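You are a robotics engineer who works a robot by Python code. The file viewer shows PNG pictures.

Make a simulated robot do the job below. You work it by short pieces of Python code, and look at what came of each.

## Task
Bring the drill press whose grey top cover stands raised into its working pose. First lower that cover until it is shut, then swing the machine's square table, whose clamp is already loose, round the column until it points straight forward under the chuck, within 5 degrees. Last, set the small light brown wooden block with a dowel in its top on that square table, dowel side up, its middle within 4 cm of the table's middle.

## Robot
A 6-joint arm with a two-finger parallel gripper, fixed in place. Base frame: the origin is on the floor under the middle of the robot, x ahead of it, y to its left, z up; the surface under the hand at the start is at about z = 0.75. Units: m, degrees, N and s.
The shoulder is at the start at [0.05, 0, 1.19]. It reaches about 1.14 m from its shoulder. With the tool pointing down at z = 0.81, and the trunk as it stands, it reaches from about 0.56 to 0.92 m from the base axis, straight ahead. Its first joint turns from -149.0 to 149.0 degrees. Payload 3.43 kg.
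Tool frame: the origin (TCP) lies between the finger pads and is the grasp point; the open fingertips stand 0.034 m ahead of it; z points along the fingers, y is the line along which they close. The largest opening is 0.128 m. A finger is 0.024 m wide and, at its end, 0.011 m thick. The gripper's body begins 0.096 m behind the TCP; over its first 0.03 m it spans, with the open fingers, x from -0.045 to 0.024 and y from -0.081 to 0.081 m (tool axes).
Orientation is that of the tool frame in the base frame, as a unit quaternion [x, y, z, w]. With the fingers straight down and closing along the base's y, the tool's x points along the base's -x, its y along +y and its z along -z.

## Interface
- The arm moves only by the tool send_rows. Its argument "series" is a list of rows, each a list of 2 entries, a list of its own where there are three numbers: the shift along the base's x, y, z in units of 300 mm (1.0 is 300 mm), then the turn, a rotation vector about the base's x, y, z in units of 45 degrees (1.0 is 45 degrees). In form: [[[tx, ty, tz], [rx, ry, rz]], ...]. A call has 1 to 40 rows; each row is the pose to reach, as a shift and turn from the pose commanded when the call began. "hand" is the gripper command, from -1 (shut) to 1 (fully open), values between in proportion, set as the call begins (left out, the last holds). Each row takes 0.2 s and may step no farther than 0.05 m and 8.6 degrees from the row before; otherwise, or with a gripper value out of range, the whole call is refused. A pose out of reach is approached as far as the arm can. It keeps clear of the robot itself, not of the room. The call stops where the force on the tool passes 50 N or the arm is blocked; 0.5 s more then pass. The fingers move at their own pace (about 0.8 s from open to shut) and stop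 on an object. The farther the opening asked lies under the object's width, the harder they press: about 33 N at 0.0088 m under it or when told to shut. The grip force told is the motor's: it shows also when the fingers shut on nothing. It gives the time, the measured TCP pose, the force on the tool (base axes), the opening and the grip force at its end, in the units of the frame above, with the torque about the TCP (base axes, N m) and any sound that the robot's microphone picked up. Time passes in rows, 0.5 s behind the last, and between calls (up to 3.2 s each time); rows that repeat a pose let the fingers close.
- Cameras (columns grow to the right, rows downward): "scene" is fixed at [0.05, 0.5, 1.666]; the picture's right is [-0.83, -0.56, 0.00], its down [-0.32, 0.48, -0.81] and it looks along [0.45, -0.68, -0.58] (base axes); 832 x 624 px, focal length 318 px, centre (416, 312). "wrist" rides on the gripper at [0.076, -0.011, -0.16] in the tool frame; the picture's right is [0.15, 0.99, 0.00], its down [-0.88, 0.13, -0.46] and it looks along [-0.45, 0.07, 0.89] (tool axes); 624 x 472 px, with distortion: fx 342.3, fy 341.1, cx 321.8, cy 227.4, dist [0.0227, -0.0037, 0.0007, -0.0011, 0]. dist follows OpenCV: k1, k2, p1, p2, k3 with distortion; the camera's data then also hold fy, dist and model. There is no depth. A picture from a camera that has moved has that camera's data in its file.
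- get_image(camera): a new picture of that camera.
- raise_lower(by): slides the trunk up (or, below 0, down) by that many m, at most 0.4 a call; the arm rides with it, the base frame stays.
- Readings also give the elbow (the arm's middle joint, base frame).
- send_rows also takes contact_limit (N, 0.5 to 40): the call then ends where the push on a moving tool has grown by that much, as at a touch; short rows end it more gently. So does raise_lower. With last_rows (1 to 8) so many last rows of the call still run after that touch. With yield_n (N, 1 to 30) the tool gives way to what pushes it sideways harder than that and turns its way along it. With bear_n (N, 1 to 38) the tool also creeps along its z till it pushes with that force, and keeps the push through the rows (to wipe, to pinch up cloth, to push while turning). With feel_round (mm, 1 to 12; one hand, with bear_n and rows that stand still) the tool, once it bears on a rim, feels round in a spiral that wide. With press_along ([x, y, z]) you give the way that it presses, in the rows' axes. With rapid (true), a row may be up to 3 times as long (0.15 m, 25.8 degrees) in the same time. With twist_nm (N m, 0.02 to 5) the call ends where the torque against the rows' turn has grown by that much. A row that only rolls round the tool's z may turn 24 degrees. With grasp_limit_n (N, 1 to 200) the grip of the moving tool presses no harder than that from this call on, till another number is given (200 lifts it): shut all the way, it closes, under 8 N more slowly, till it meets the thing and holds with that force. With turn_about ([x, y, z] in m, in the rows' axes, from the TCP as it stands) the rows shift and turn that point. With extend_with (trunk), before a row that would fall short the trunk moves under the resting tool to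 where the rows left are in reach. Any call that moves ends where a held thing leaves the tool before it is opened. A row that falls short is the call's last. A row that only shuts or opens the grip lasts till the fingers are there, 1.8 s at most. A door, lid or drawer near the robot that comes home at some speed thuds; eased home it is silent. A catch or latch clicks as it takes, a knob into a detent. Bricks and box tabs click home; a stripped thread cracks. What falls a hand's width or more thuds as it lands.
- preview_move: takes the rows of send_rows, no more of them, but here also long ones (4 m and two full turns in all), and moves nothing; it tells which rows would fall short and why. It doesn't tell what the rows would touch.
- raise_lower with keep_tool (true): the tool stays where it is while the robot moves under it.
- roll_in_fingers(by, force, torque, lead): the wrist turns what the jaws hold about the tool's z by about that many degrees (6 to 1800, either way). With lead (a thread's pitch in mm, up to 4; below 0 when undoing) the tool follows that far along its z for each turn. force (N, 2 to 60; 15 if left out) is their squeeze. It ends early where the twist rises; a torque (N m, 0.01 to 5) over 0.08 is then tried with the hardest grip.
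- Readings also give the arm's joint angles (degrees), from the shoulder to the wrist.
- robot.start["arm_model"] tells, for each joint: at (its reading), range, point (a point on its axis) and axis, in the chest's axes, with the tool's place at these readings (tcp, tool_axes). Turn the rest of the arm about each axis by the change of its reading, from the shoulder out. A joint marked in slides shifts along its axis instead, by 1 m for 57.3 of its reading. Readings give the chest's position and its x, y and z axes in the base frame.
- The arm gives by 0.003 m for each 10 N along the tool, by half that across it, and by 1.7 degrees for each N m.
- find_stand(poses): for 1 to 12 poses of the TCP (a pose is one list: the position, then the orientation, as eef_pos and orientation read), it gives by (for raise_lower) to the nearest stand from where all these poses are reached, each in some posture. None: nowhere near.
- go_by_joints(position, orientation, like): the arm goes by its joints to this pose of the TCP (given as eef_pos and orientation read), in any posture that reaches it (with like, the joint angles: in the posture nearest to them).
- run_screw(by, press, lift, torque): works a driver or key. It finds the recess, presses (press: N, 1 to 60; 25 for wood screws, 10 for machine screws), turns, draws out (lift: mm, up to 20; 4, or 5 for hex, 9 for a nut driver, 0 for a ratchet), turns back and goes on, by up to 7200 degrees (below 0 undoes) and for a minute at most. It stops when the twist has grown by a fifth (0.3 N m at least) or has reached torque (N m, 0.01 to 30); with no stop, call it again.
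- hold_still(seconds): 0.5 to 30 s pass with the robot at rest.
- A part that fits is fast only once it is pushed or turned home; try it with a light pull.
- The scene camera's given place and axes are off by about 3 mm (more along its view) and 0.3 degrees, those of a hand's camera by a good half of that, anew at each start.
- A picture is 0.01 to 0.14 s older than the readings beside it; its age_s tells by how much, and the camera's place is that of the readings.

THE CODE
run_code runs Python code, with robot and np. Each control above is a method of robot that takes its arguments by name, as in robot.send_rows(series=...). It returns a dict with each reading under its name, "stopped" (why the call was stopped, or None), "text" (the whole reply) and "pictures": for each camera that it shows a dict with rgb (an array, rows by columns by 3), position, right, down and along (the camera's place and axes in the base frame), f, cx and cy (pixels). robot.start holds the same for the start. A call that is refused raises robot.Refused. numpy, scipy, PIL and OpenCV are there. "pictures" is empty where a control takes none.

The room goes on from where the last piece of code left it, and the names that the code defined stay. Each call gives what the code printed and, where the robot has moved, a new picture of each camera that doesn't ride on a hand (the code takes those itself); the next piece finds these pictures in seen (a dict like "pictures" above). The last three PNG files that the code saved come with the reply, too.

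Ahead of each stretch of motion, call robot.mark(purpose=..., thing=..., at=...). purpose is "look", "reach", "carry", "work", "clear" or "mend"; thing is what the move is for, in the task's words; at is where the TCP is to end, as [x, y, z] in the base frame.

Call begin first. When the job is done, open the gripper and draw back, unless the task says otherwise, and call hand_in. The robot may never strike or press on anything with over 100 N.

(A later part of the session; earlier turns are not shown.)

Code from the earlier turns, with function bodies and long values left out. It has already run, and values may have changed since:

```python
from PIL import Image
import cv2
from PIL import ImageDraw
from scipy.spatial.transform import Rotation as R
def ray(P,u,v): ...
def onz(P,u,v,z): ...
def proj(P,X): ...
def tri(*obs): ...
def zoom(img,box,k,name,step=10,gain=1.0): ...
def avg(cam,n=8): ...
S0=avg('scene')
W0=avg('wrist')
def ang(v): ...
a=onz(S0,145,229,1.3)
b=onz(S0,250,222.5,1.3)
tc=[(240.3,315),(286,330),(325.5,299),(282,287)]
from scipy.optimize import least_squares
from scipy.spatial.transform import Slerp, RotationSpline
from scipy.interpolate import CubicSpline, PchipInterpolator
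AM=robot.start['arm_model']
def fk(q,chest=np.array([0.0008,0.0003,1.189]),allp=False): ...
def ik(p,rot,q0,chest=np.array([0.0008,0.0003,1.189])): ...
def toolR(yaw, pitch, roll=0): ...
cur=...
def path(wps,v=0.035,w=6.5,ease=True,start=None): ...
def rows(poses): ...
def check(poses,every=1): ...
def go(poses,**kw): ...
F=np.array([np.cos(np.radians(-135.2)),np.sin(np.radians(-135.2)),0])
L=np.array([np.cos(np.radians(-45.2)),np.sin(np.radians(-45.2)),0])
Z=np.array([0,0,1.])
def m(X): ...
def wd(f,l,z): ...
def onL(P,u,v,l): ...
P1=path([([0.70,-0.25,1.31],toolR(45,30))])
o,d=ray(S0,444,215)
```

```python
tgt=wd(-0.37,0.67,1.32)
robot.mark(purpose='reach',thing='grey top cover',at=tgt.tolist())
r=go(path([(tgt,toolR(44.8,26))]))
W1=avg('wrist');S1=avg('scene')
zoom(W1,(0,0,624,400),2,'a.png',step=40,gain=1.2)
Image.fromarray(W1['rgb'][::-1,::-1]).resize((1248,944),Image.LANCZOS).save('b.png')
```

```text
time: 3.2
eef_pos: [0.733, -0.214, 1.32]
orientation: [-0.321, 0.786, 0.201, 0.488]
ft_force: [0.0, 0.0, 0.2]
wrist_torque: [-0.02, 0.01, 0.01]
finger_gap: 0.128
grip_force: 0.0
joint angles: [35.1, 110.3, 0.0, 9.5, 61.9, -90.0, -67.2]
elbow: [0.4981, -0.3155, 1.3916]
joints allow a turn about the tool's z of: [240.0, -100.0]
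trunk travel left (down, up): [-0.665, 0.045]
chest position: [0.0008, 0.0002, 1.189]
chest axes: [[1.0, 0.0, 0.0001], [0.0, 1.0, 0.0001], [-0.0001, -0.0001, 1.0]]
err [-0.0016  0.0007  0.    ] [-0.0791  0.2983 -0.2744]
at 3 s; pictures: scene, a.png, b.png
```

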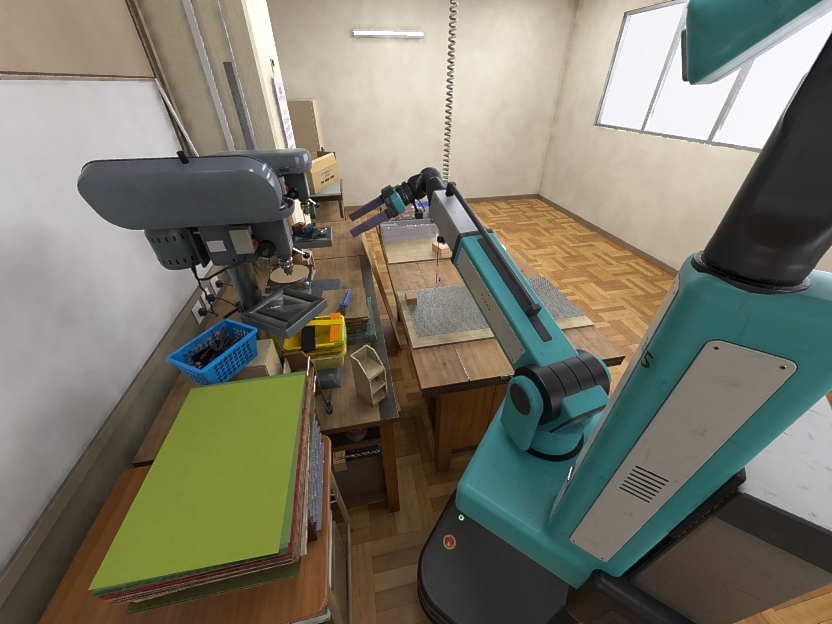

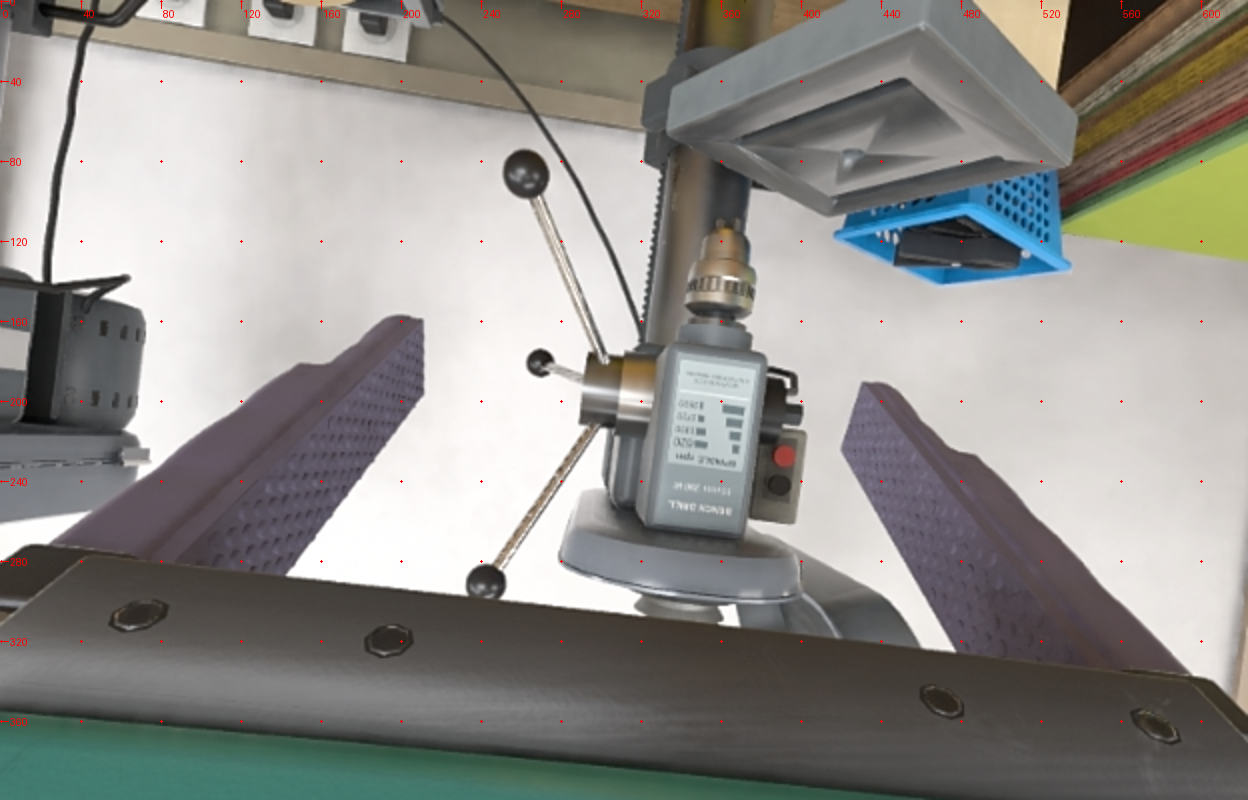

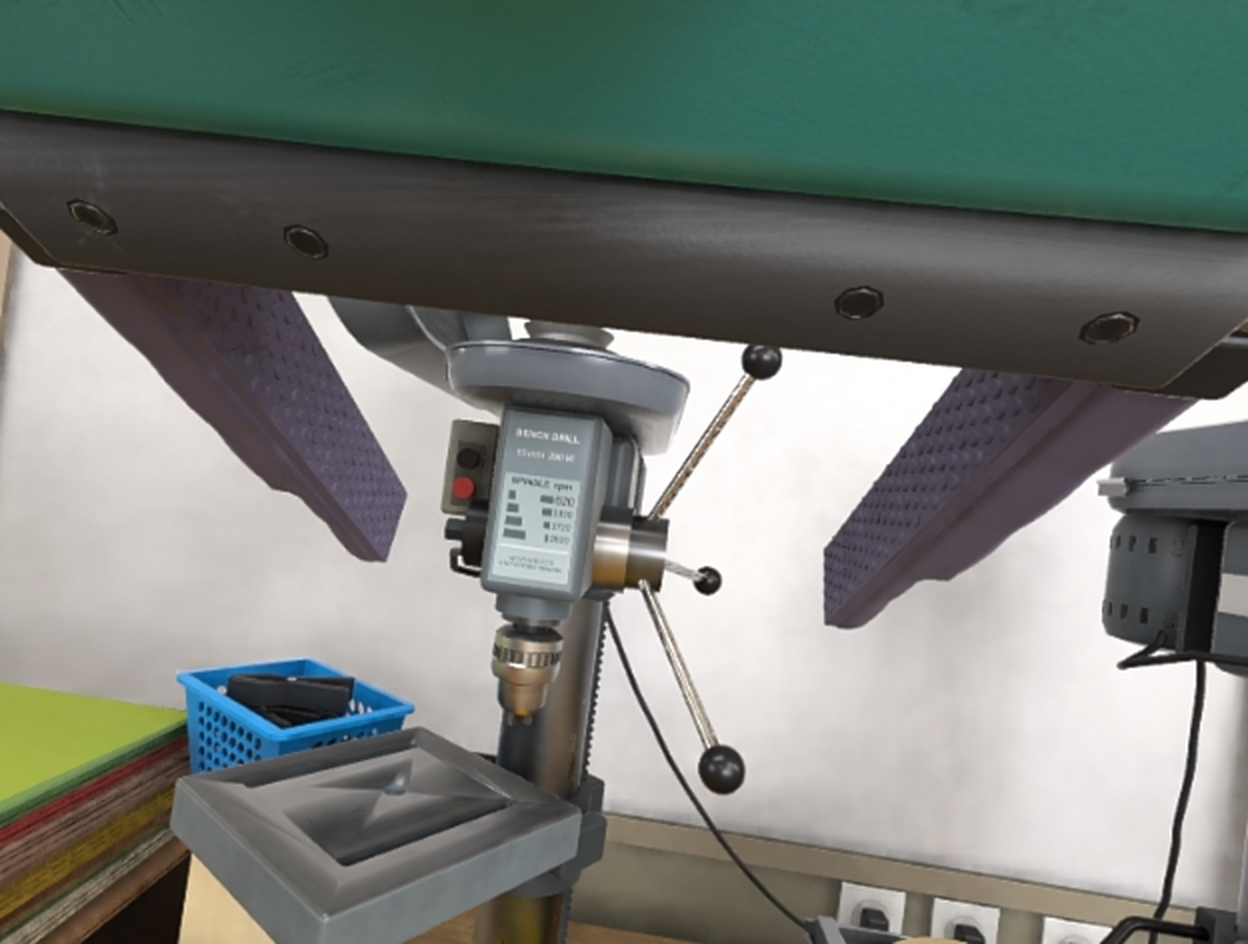

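```python
def T(name,*o):
    X,e=tri(*o);print(name,X,'m',m(X),e);return X
chuck=T('chuck',(S0,288.5,274.5),(W1,364,110))
knob=T('knob',(S0,305.6,254.5),(W1,262.5,86.5))
red=T('red',(S0,257,243),(W1,391.5,227.5))
wc=[(536,80),(461,12),(334,65),(415,107)]
TC=np.array([T('tc',(S0,*a),(W1,*b)) for a,b in zip([(286,330),(325.5,299),(282,287),(240.3,315)],wc)])
print(TC.mean(0),m(TC.mean(0)),[(round(np.linalg.norm(TC[i]-TC[i-1]),3),round(ang(TC[i]-TC[i-1]),1)) for i in range(4)])
T('basket',(S0,256.5,329),(W1,534,133))
print(m(W1['position']))
zoom(W1,(300,0,560,170),6,'a.png',gain=1.2)
zoom(W1,(220,200,480,340),6,'b.png',gain=1.0)
zoom(S1,(330,150,480,260),10,'c.png',gain=1.4)
```

```text
chuck [ 0.8732 -0.0102  1.1785] m [-0.6124  0.6225  1.1785] [0.0018, 0.0018]
knob [ 0.9252 -0.1253  1.1867] m [-0.5682  0.7408  1.1867] [0.0031, 0.0031]
red [0.8583 0.0668 1.3158] m [-0.6561  0.5574  1.3158] [0.0011, 0.0011]
tc [0.7252 0.131  1.1144] m [-0.6069  0.418   1.1144] [0.0029, 0.0029]
tc [ 0.7544 -0.0404  1.1136] m [-0.5068  0.5603  1.1136] [0.0016, 0.0016]
tc [ 0.9317 -0.0114  1.112 ] m [-0.6531  0.6647  1.112 ] [0.0022, 0.0022]
tc [0.8993 0.1594 1.1133] m [-0.7505  0.5206  1.1133] [0.0015, 0.0015]
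[0.8277 0.0596 1.1133] [-0.6293  0.5409  1.1133] [(np.float64(0.176), np.float64(-170.7)), (np.float64(0.174), np.float64(-80.3)), (np.float64(0.18), np.float64(9.3)), (np.float64(0.174), np.float64(100.7))]
basket [0.7341 0.2009 1.1598] m [-0.6624  0.3747  1.1598] [0.0034, 0.0034]
[-0.1936  0.6796  1.3217]
at 3 s; pictures: a.png, b.png, c.png
```

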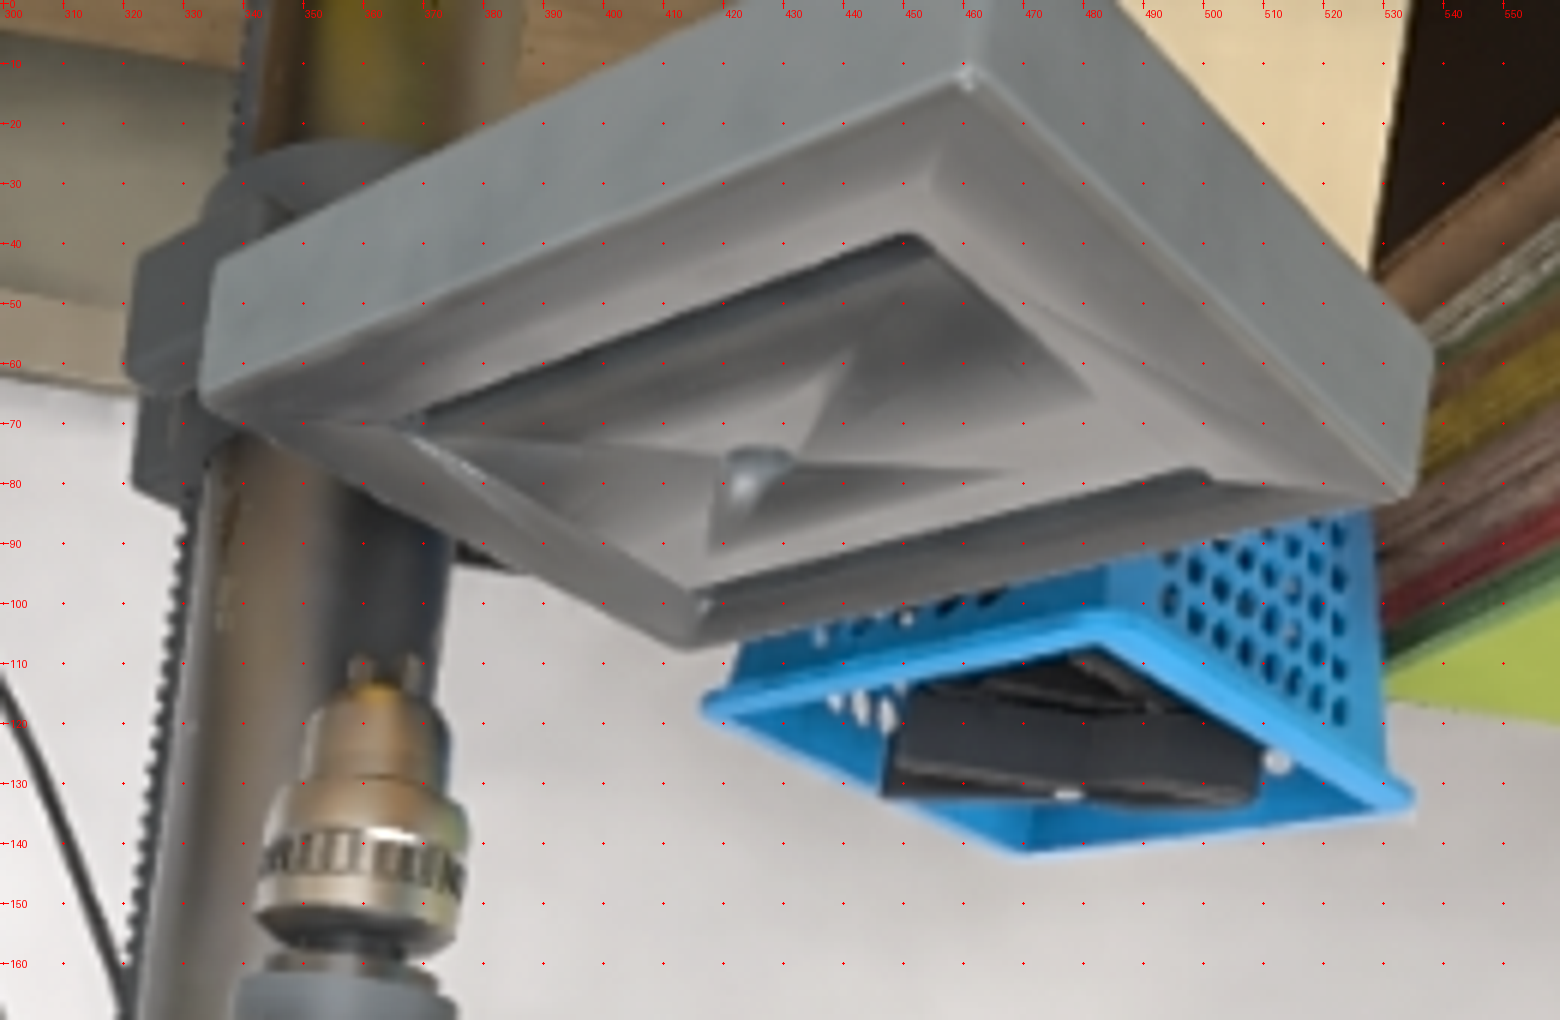

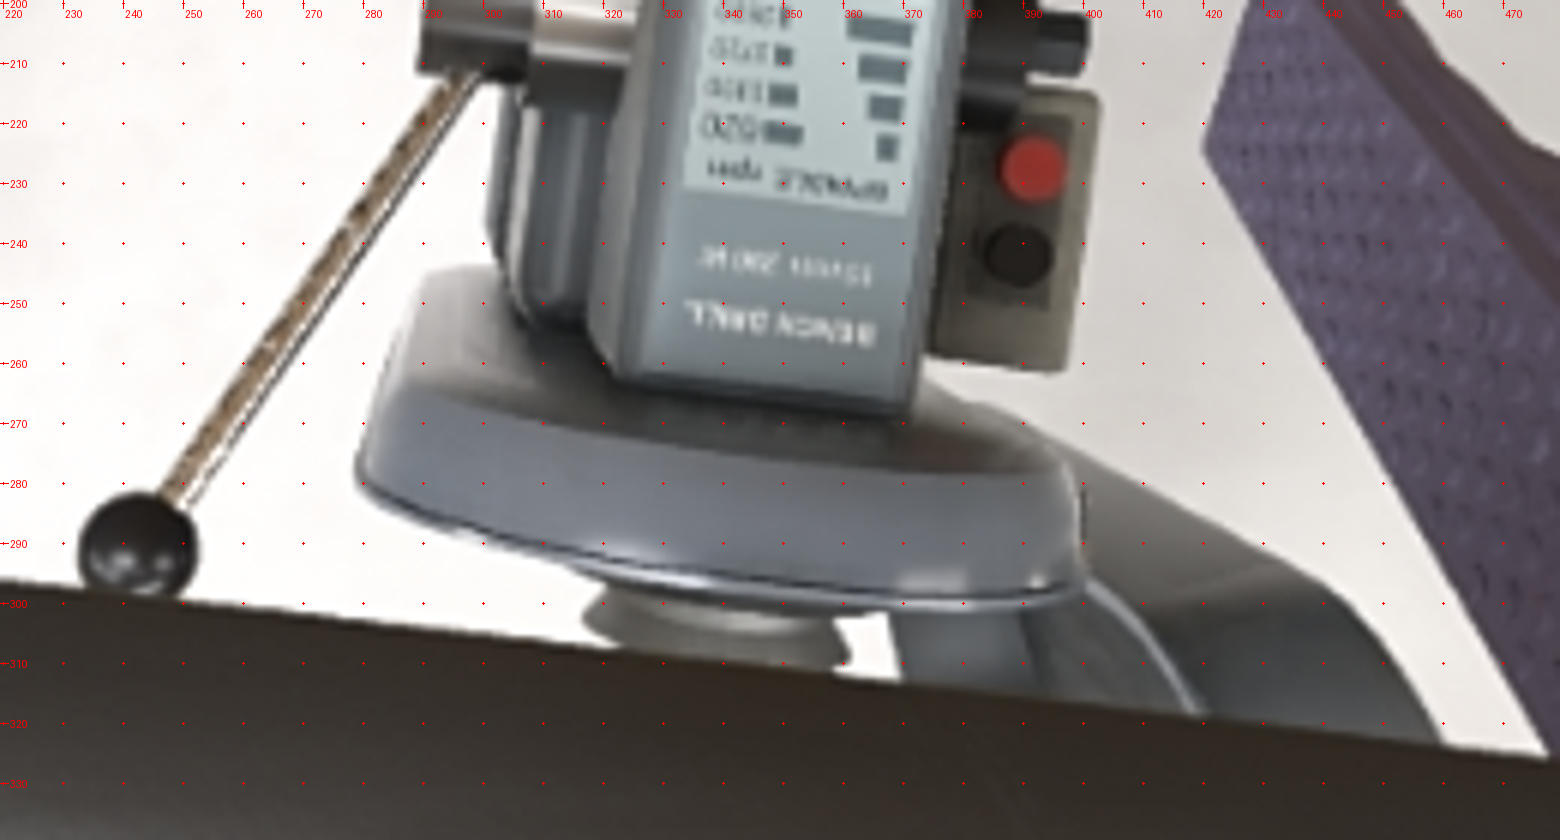

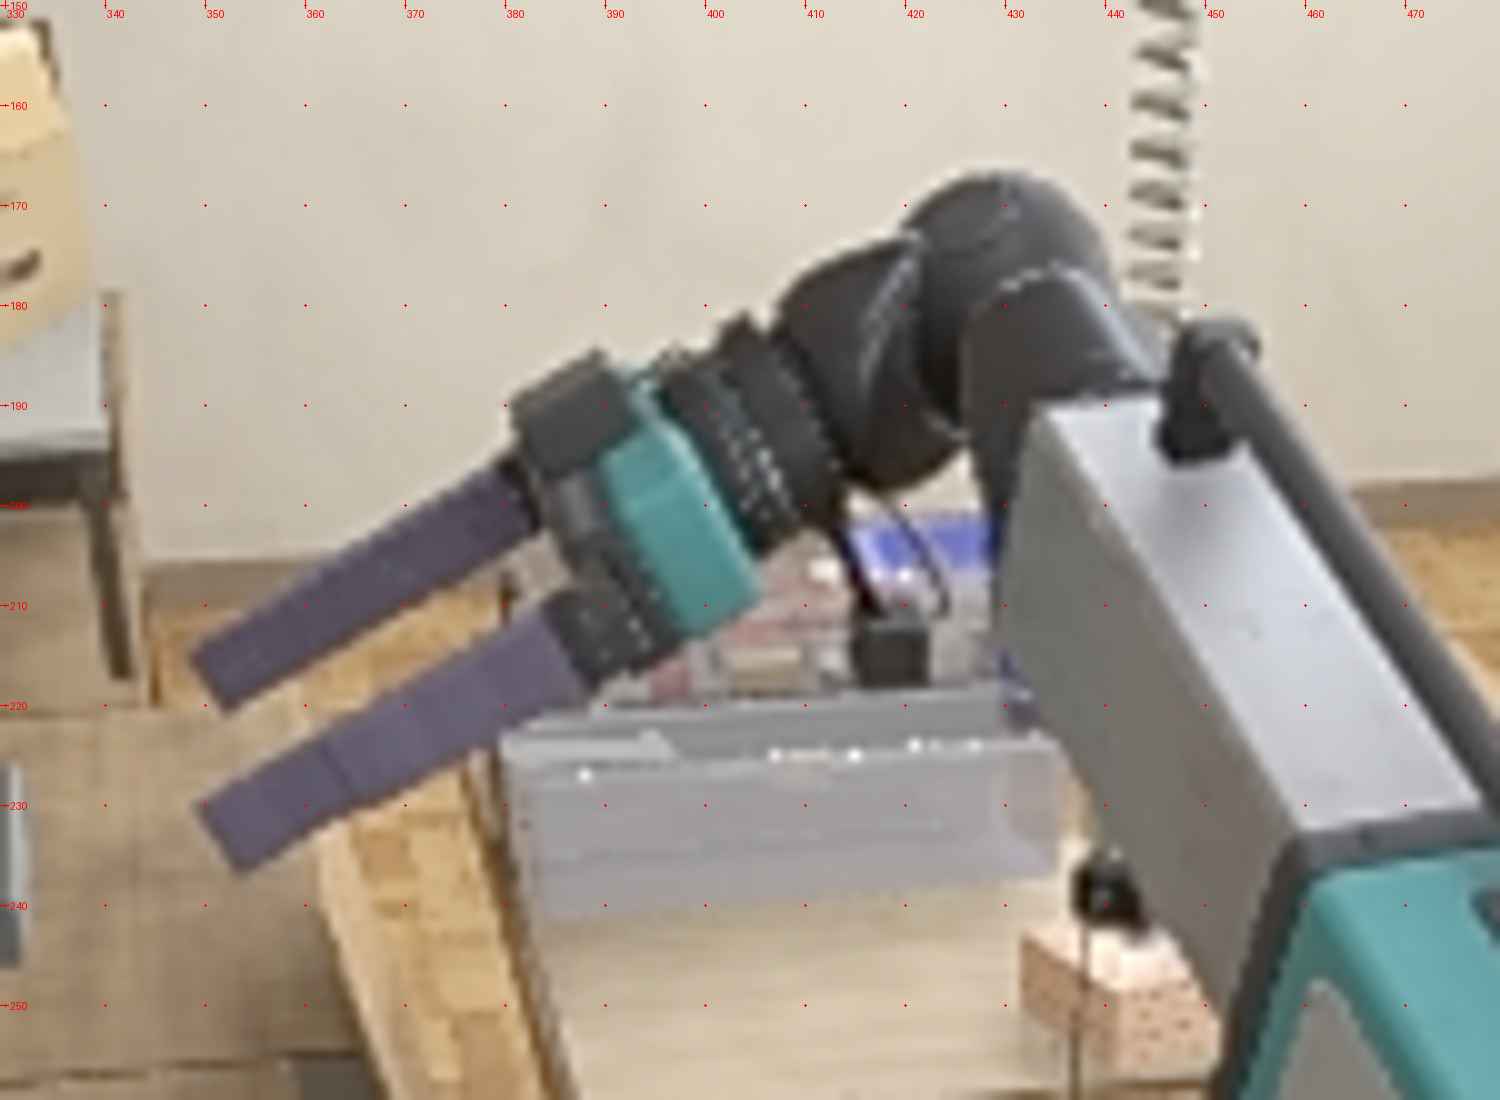

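```python
tgt=wd(-0.44,0.525,1.485)
P=path([(tgt,toolR(44.8,0))]);check(P,3)
robot.mark(purpose='reach',thing='grey top cover',at=tgt.tolist())
r=go(P)
W2=avg('wrist');S2=avg('scene')
zoom(W2,(130,0,490,330),4,'a.png',step=20,gain=1.1)
Image.fromarray(W2['rgb'][::-1,::-1]).resize((1248,944),Image.LANCZOS).save('b.png')
```

```text
0 [ 0.732 -0.207  1.328] [ 34.9 110.8  -0.    9.3  63.3 -89.8 -66.9]
3 [ 0.712 -0.149  1.391] [ 32.8 114.3   0.    7.   71.4 -85.2 -63.3]
6 [ 0.69  -0.086  1.46 ] [ 29.1 118.4  -0.    4.9  78.6 -77.8 -59.8]
8 [ 0.682 -0.062  1.485] [ 27.3 119.9   0.    4.2  80.9 -74.6 -58.8]
time: 5.6
eef_pos: [0.6832, -0.0622, 1.4881]
orientation: [-0.265, 0.656, 0.27, 0.653]
ft_force: [0.6, -0.1, 0.3]
wrist_torque: [0.01, 0.0, 0.02]
finger_gap: 0.128
grip_force: 0.1
joint angles: [27.1, 120.1, 0.0, 4.3, 80.6, -74.2, -58.3]
elbow: [0.4328, -0.1934, 1.4365]
joints allow a turn about the tool's z of: [230.0, -110.0]
trunk travel left (down, up): [-0.665, 0.045]
chest position: [0.0008, 0.0003, 1.189]
chest axes: [[1.0, 0.0, 0.0], [0.0, 1.0, 0.0], [0.0, 0.0, 1.0]]
err [0.0011 0.0003 0.0031] [ 0.282   0.3792 -0.3395]
at 6 s; pictures: scene, a.png, b.png
```

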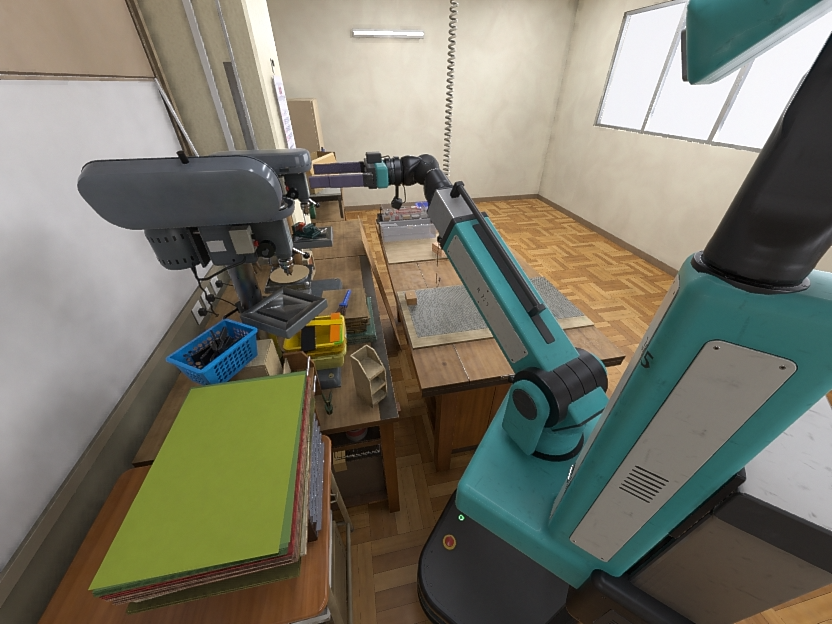

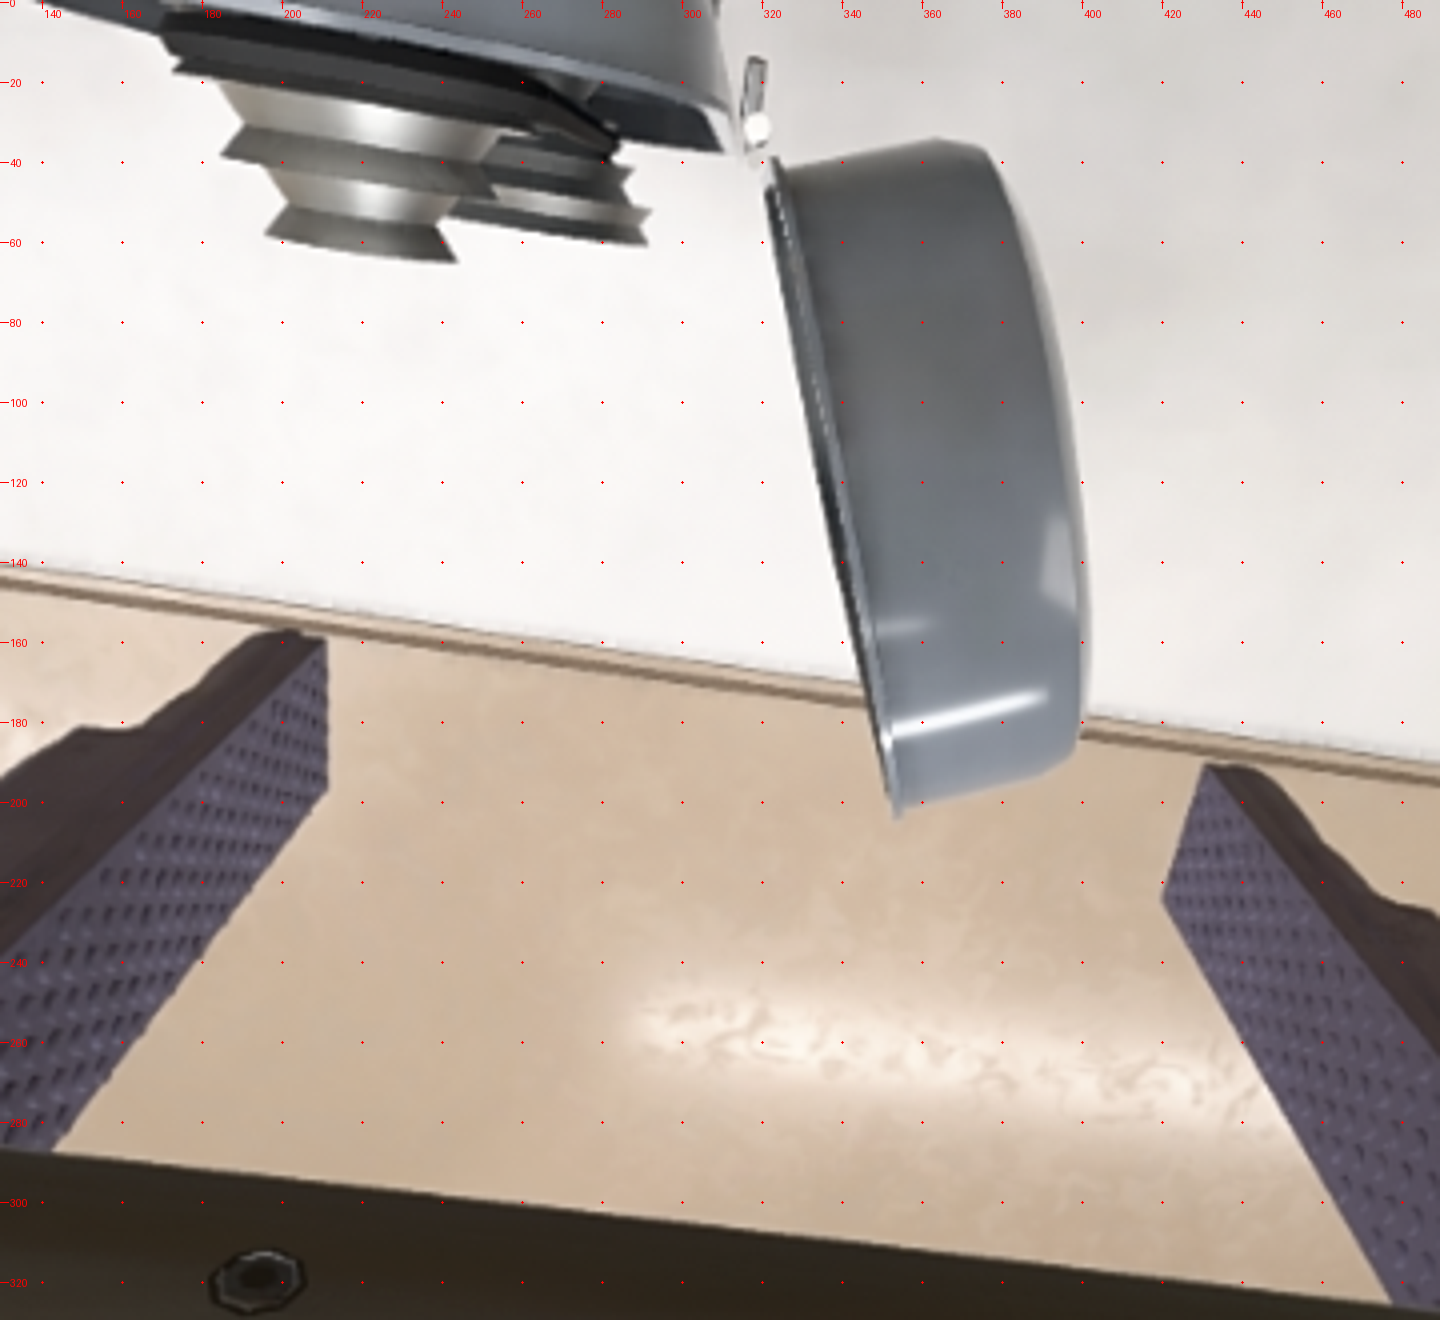

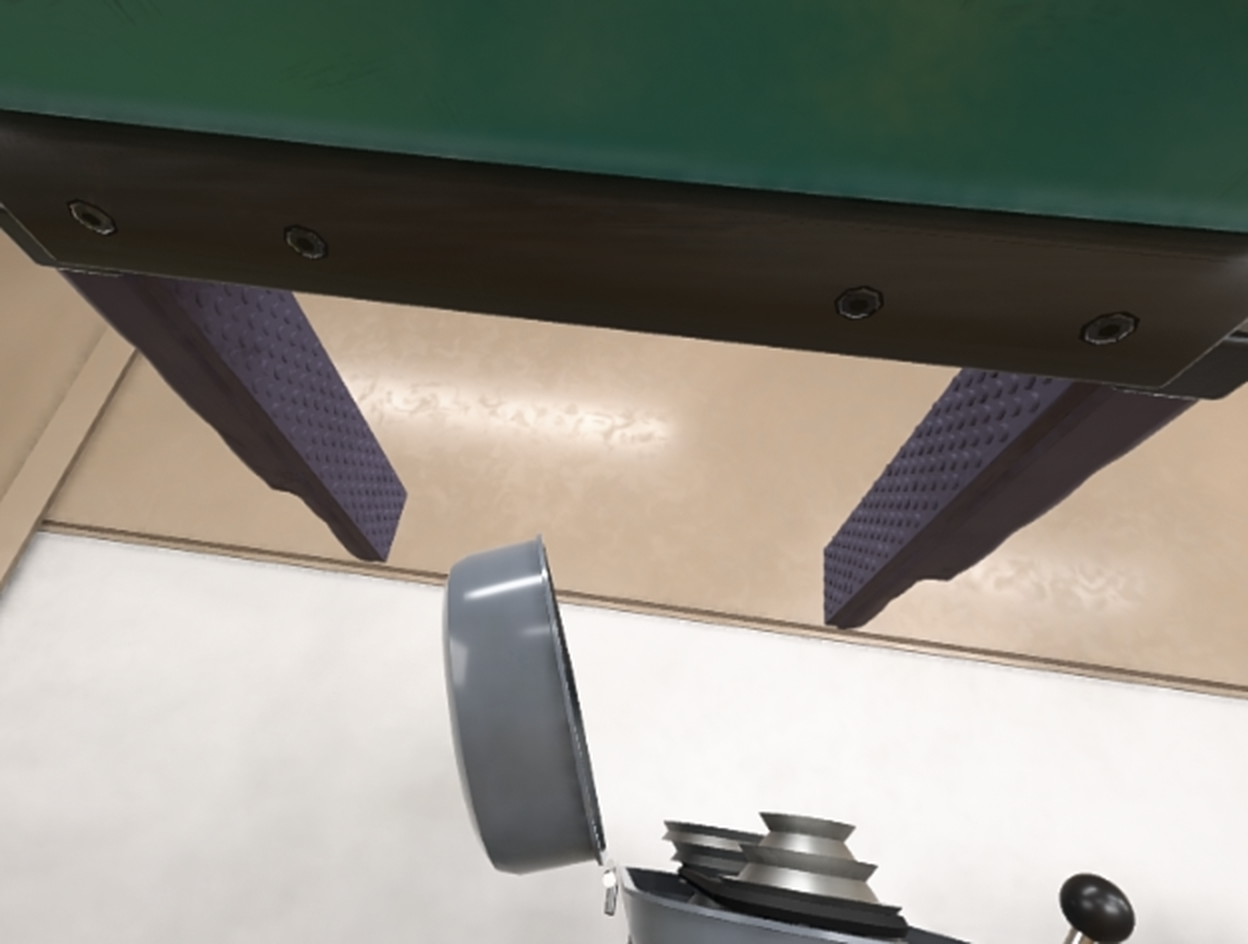

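```python
def onF(P,u,v,f):
    o,d=ray(P,u,v); return o+d*(f-o@F)/(d@F)
def ortho(P,org,ex,ey,xr,yr,res,name,step=0.02,gain=1.2):
    xs=np.arange(xr[0],xr[1],res);ys=np.arange(yr[1],yr[0],-res)
    X=org+xs[None,:,None]*ex+ys[:,None,None]*ey
    uv=proj(P,X.reshape(-1,3)).reshape(len(ys),len(xs),2).astype(np.float32)
    a=cv2.remap(P['rgb'],uv[...,0],uv[...,1],cv2.INTER_CUBIC)
    a=(255*(a/255.)**(1/gain)).astype(np.uint8)
    im=Image.fromarray(a);d=ImageDraw.Draw(im)
    for x in np.arange(np.ceil(xr[0]/step)*step,xr[1],step):
        d.text(((x-xr[0])/res,2),'%.2f'%x,fill='red')
        for y in np.arange(np.ceil(yr[0]/step)*step,yr[1],step):
            u,v=(x-xr[0])/res,(yr[1]-y)/res; d.ellipse([u-1.5,v-1.5,u+1.5,v+1.5],fill='red'); d.text((2,v),'%.2f'%y,fill='red')
    im.save(name);return im
print(m(W2['position']))
ortho(W2,F*-0.62,L,Z,(0.42,0.80),(1.36,1.58),0.0003,'a.png')
ortho(W1,F*-0.62,L,Z,(0.42,0.80),(1.16,1.46),0.0003,'b.png')
for n,px in dict(hinge=(319,32),rimlow=(322,39),rimtop=(353.5,204),knob=(624-1097/2,472-908/2)).items():
    print(n,[m(onF(W2,*px,f)) for f in(-.6,-.63,-.7)])
T('upper knob',(W1,242.5,291),(W2,623.5-1097/2,471.5-908/2))
th=np.radians(108)
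ortho(S0,wd(0,0.538,1.402),F,np.cos(th)*L+np.sin(th)*Z,(-1.08,-.48),(-0.1,0.2),0.0004,'c.png',gain=1.4)
```

```text
[-0.2813  0.5347  1.4124]
hinge [array([-0.6   ,  0.5402,  1.3987]), array([-0.63  ,  0.5407,  1.3974]), array([-0.7   ,  0.5419,  1.3944])]
rimlow [array([-0.6   ,  0.5371,  1.4032]), array([-0.63  ,  0.5374,  1.4024]), array([-0.7   ,  0.5379,  1.4003])]
rimtop [array([-0.6   ,  0.4852,  1.543 ]), array([-0.63  ,  0.4805,  1.5553]), array([-0.7   ,  0.4696,  1.584 ])]
knob [array([-0.6   ,  0.731 ,  1.4175]), array([-0.63  ,  0.7494,  1.418 ]), array([-0.7   ,  0.7925,  1.4191])]
upper knob [ 0.9587 -0.0916  1.4168] m [-0.6157  0.7405  1.4168] [0.0007, 0.0007]
at 6 s; pictures: a.png, b.png, c.png
```

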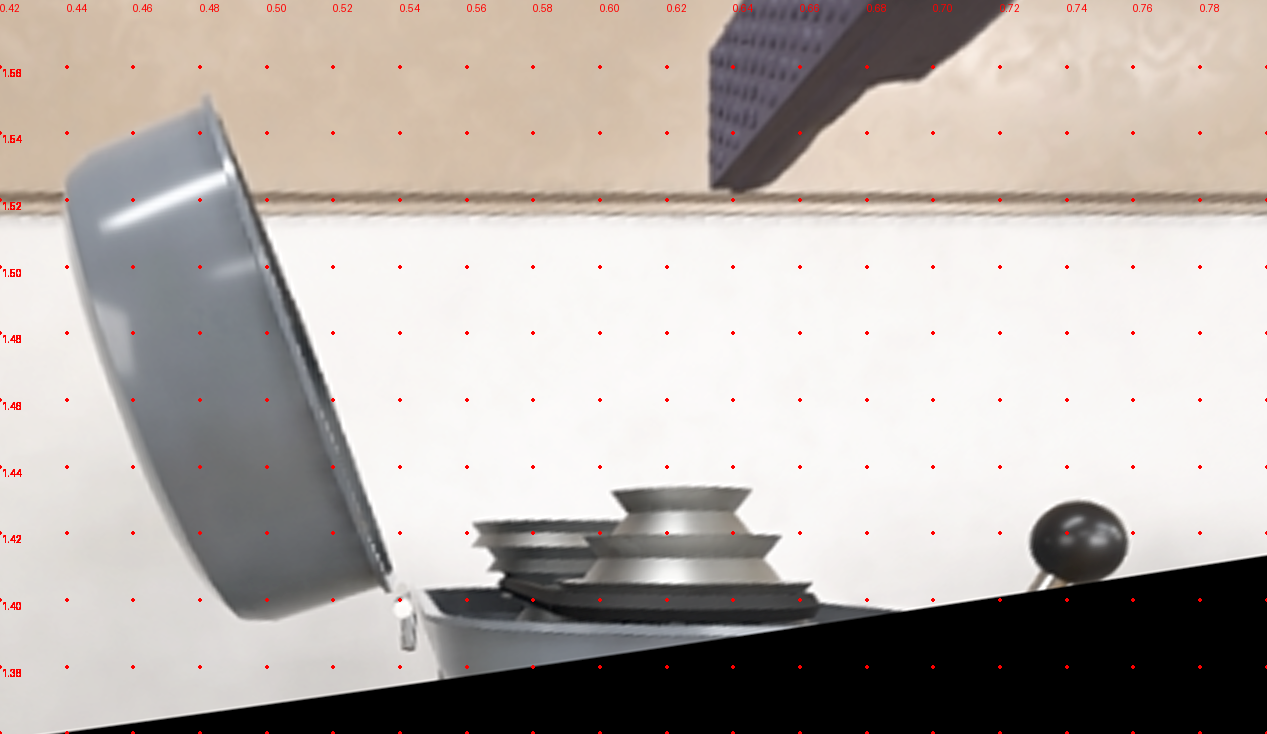

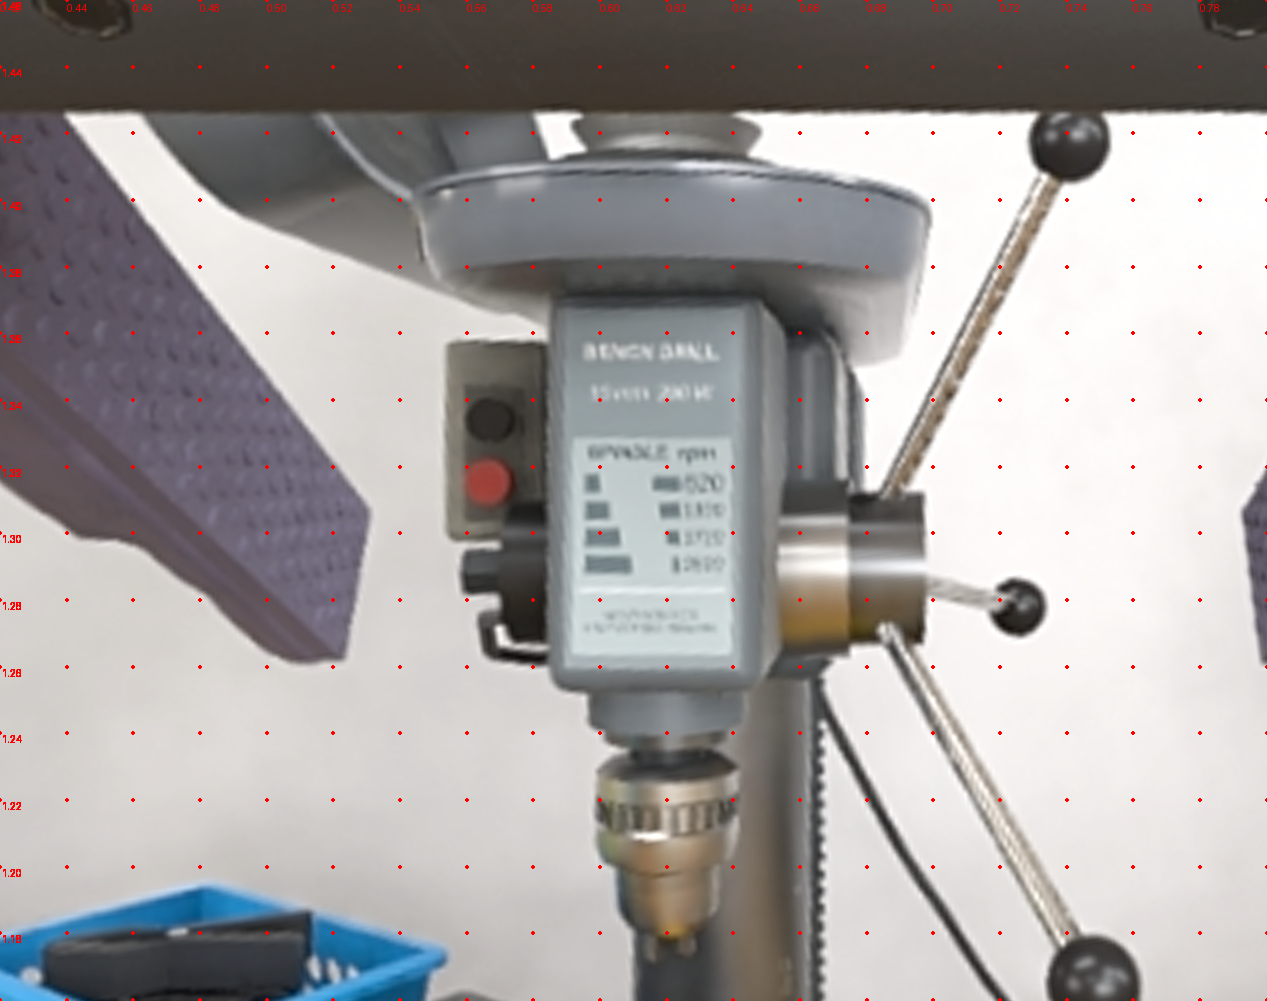

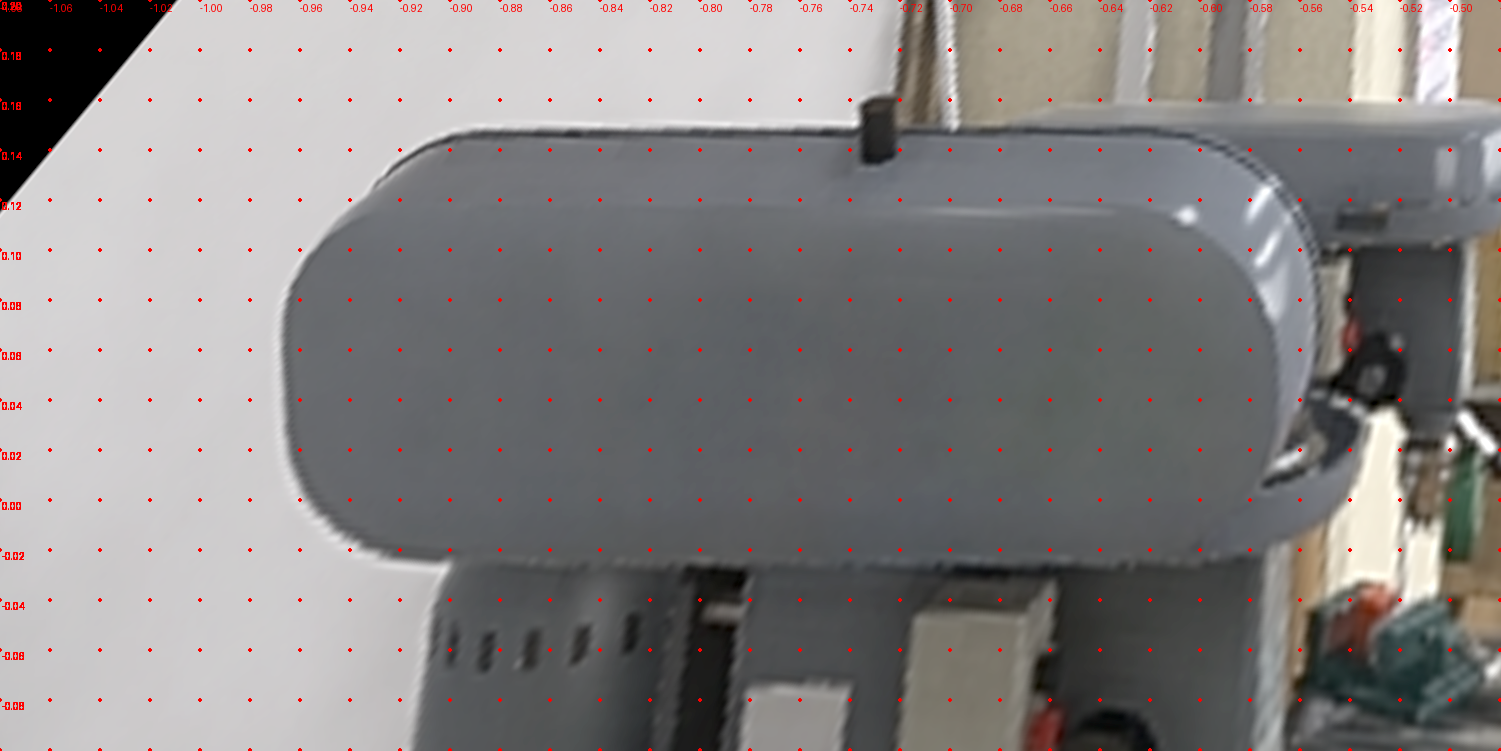

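```python
def tips(p,r,gap):
    return np.array([p+r.apply([sx*.012,sy*(gap/2+t),.034]) for sy in(-1,1) for t in(0,.011) for sx in(-1,1)])
def overlay(P,pts,box,k,name,gain=1.3,step=10):
    im=zoom(P,box,k,name,gain=gain,step=step);d=ImageDraw.Draw(im)
    for u,v in proj(P,pts):
        X=(u-box[0]+.5)*k;Y=(v-box[1]+.5)*k;d.ellipse([X-3,Y-3,X+3,Y+3],outline='lime',width=2)
    im.save(name)
overlay(S2,tips(np.array(r['eef_pos']),R.from_quat(r['orientation']),.128),(260,140,380,220),12,'a.png')
H=wd(0,0.5405,1.397)
def cov(th,f,rad=0.083,n=0.024,pitch=0):
    t=np.radians(th);er=np.cos(t)*L+np.sin(t)*Z;en=-np.sin(t)*L+np.cos(t)*Z
    return H+f*F+rad*er+n*en, toolR(44.8,0,90-th)
print(m(cov(110,-.54)[0]), m(cov(110,-.54)[1].apply([0,1,0])))
A=path([cov(110,-0.495),cov(110,-0.541)],v=0.025,w=6)
q=check(A+[cov(t,-.541) for t in range(100,-1,-10)],2)
```

```text
[-0.54    0.4896  1.4668] [-0.     -0.9397 -0.342 ]
0 [ 0.682 -0.057  1.482] [ 26.8 119.8  -0.    4.   80.6 -74.1 -60.6]
2 [ 0.687 -0.028  1.472] [ 23.6 119.3  -0.    3.3  79.1 -71.3 -69.4]
4 [0.697 0.003 1.467] [ 19.9 119.    0.    3.   77.1 -68.  -78.5]
6 [0.722 0.029 1.467] [ 16.3 118.2  -0.    3.9  75.3 -64.8 -78.5]
8 [0.738 0.025 1.475] [ 16.2 118.1   0.    4.9  75.4 -64.7 -68.6]
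10 [0.758 0.004 1.483] [ 17.6 117.7  -0.    6.4  76.4 -65.8 -49.3]
12 [ 0.779 -0.017  1.481] [ 19.  116.5   0.    7.7  77.6 -66.7 -31. ]
14 [ 0.799 -0.036  1.469] [ 20.1 114.6  -0.    8.7  79.  -67.3 -13.2]
16 [ 0.814 -0.052  1.448] [ 21.  112.3  -0.    9.2  80.3 -67.7   4.2]
18 [ 0.823 -0.061  1.421] [ 21.5 109.9   0.    9.3  81.5 -67.7  21.5]
at 6 s; pictures: a.png
```

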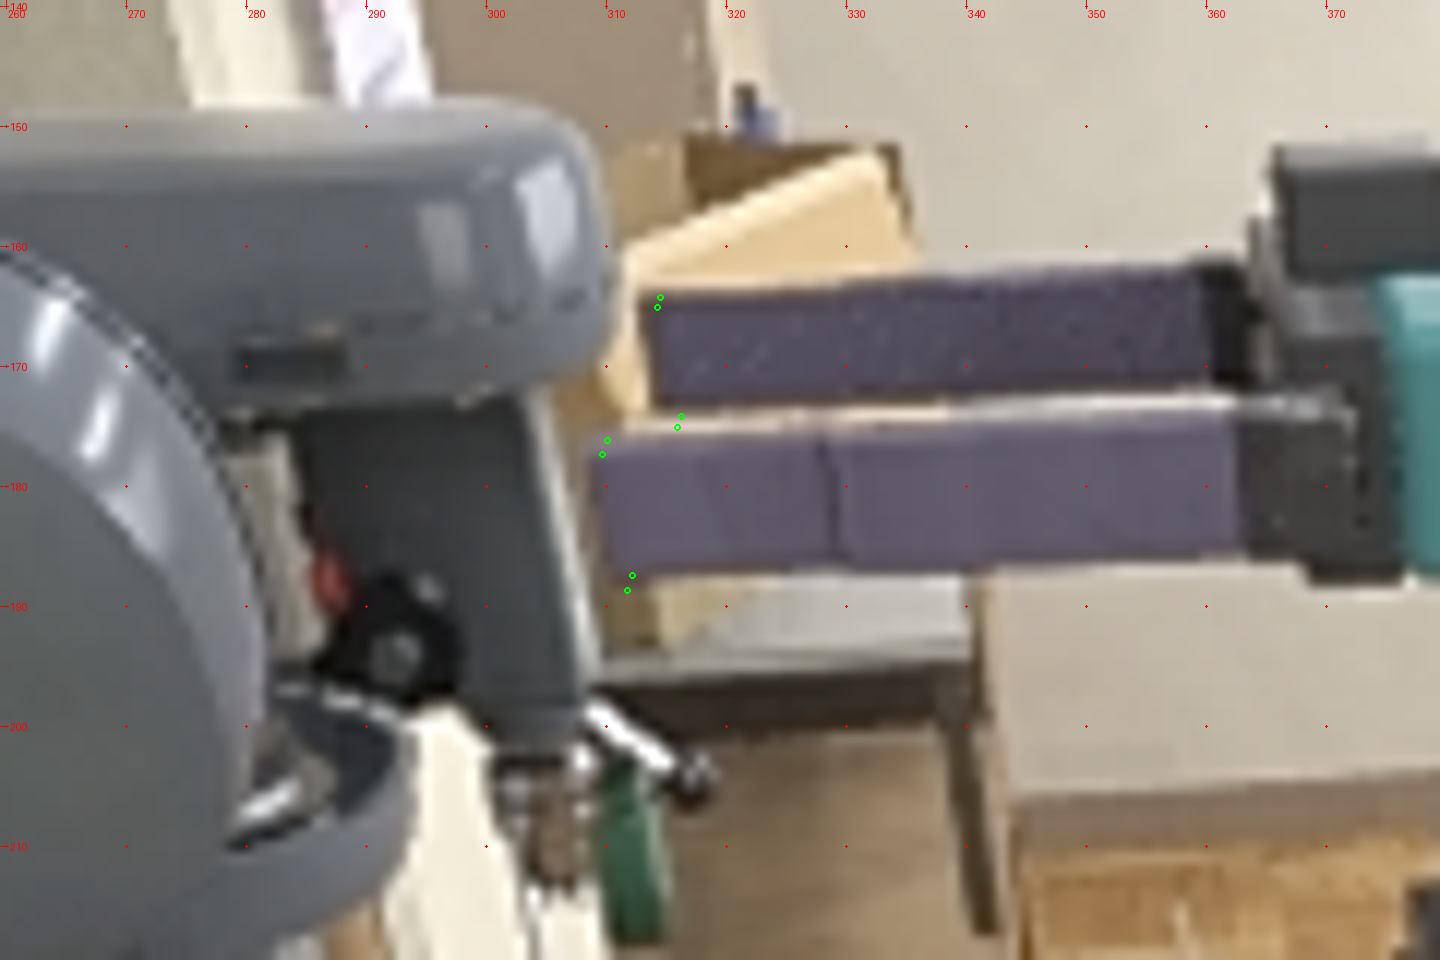

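```python
FG=-0.538
A=path([cov(110,-0.49),cov(110,FG)],v=0.025,w=6)
robot.mark(purpose='reach',thing='grey top cover',at=A[-1][0].tolist())
r=go(A,hand=0.4)
W3=avg('wrist');S3=avg('scene')
zoom(W3,(130,0,490,330),4,'a.png',step=20,gain=1.1)
overlay(S3,tips(np.array(r['eef_pos']),R.from_quat(r['orientation']),r['finger_gap']),(240,140,360,230),12,'b.png')
```

```text
time: 7.6
eef_pos: [0.7269, 0.0327, 1.468]
orientation: [-0.378, 0.598, 0.151, 0.691]
ft_force: [-0.1, 0.0, -0.5]
wrist_torque: [-0.03, 0.02, 0.0]
finger_gap: 0.0901
grip_force: 0.0
joint angles: [15.6, 118.1, 0.0, 4.0, 74.9, -64.0, -78.2]
elbow: [0.4675, -0.1125, 1.4234]
joints allow a turn about the tool's z of: [250.0, -90.0]
trunk travel left (down, up): [-0.665, 0.045]
chest position: [0.0007, 0.0004, 1.189]
chest axes: [[1.0, 0.0, 0.0001], [0.0, 1.0, -0.0001], [-0.0001, 0.0001, 1.0]]
err [0.0002 0.001  0.0012] [ 0.0126  0.0291 -0.176 ]
at 8 s; pictures: scene, a.png, b.png
```

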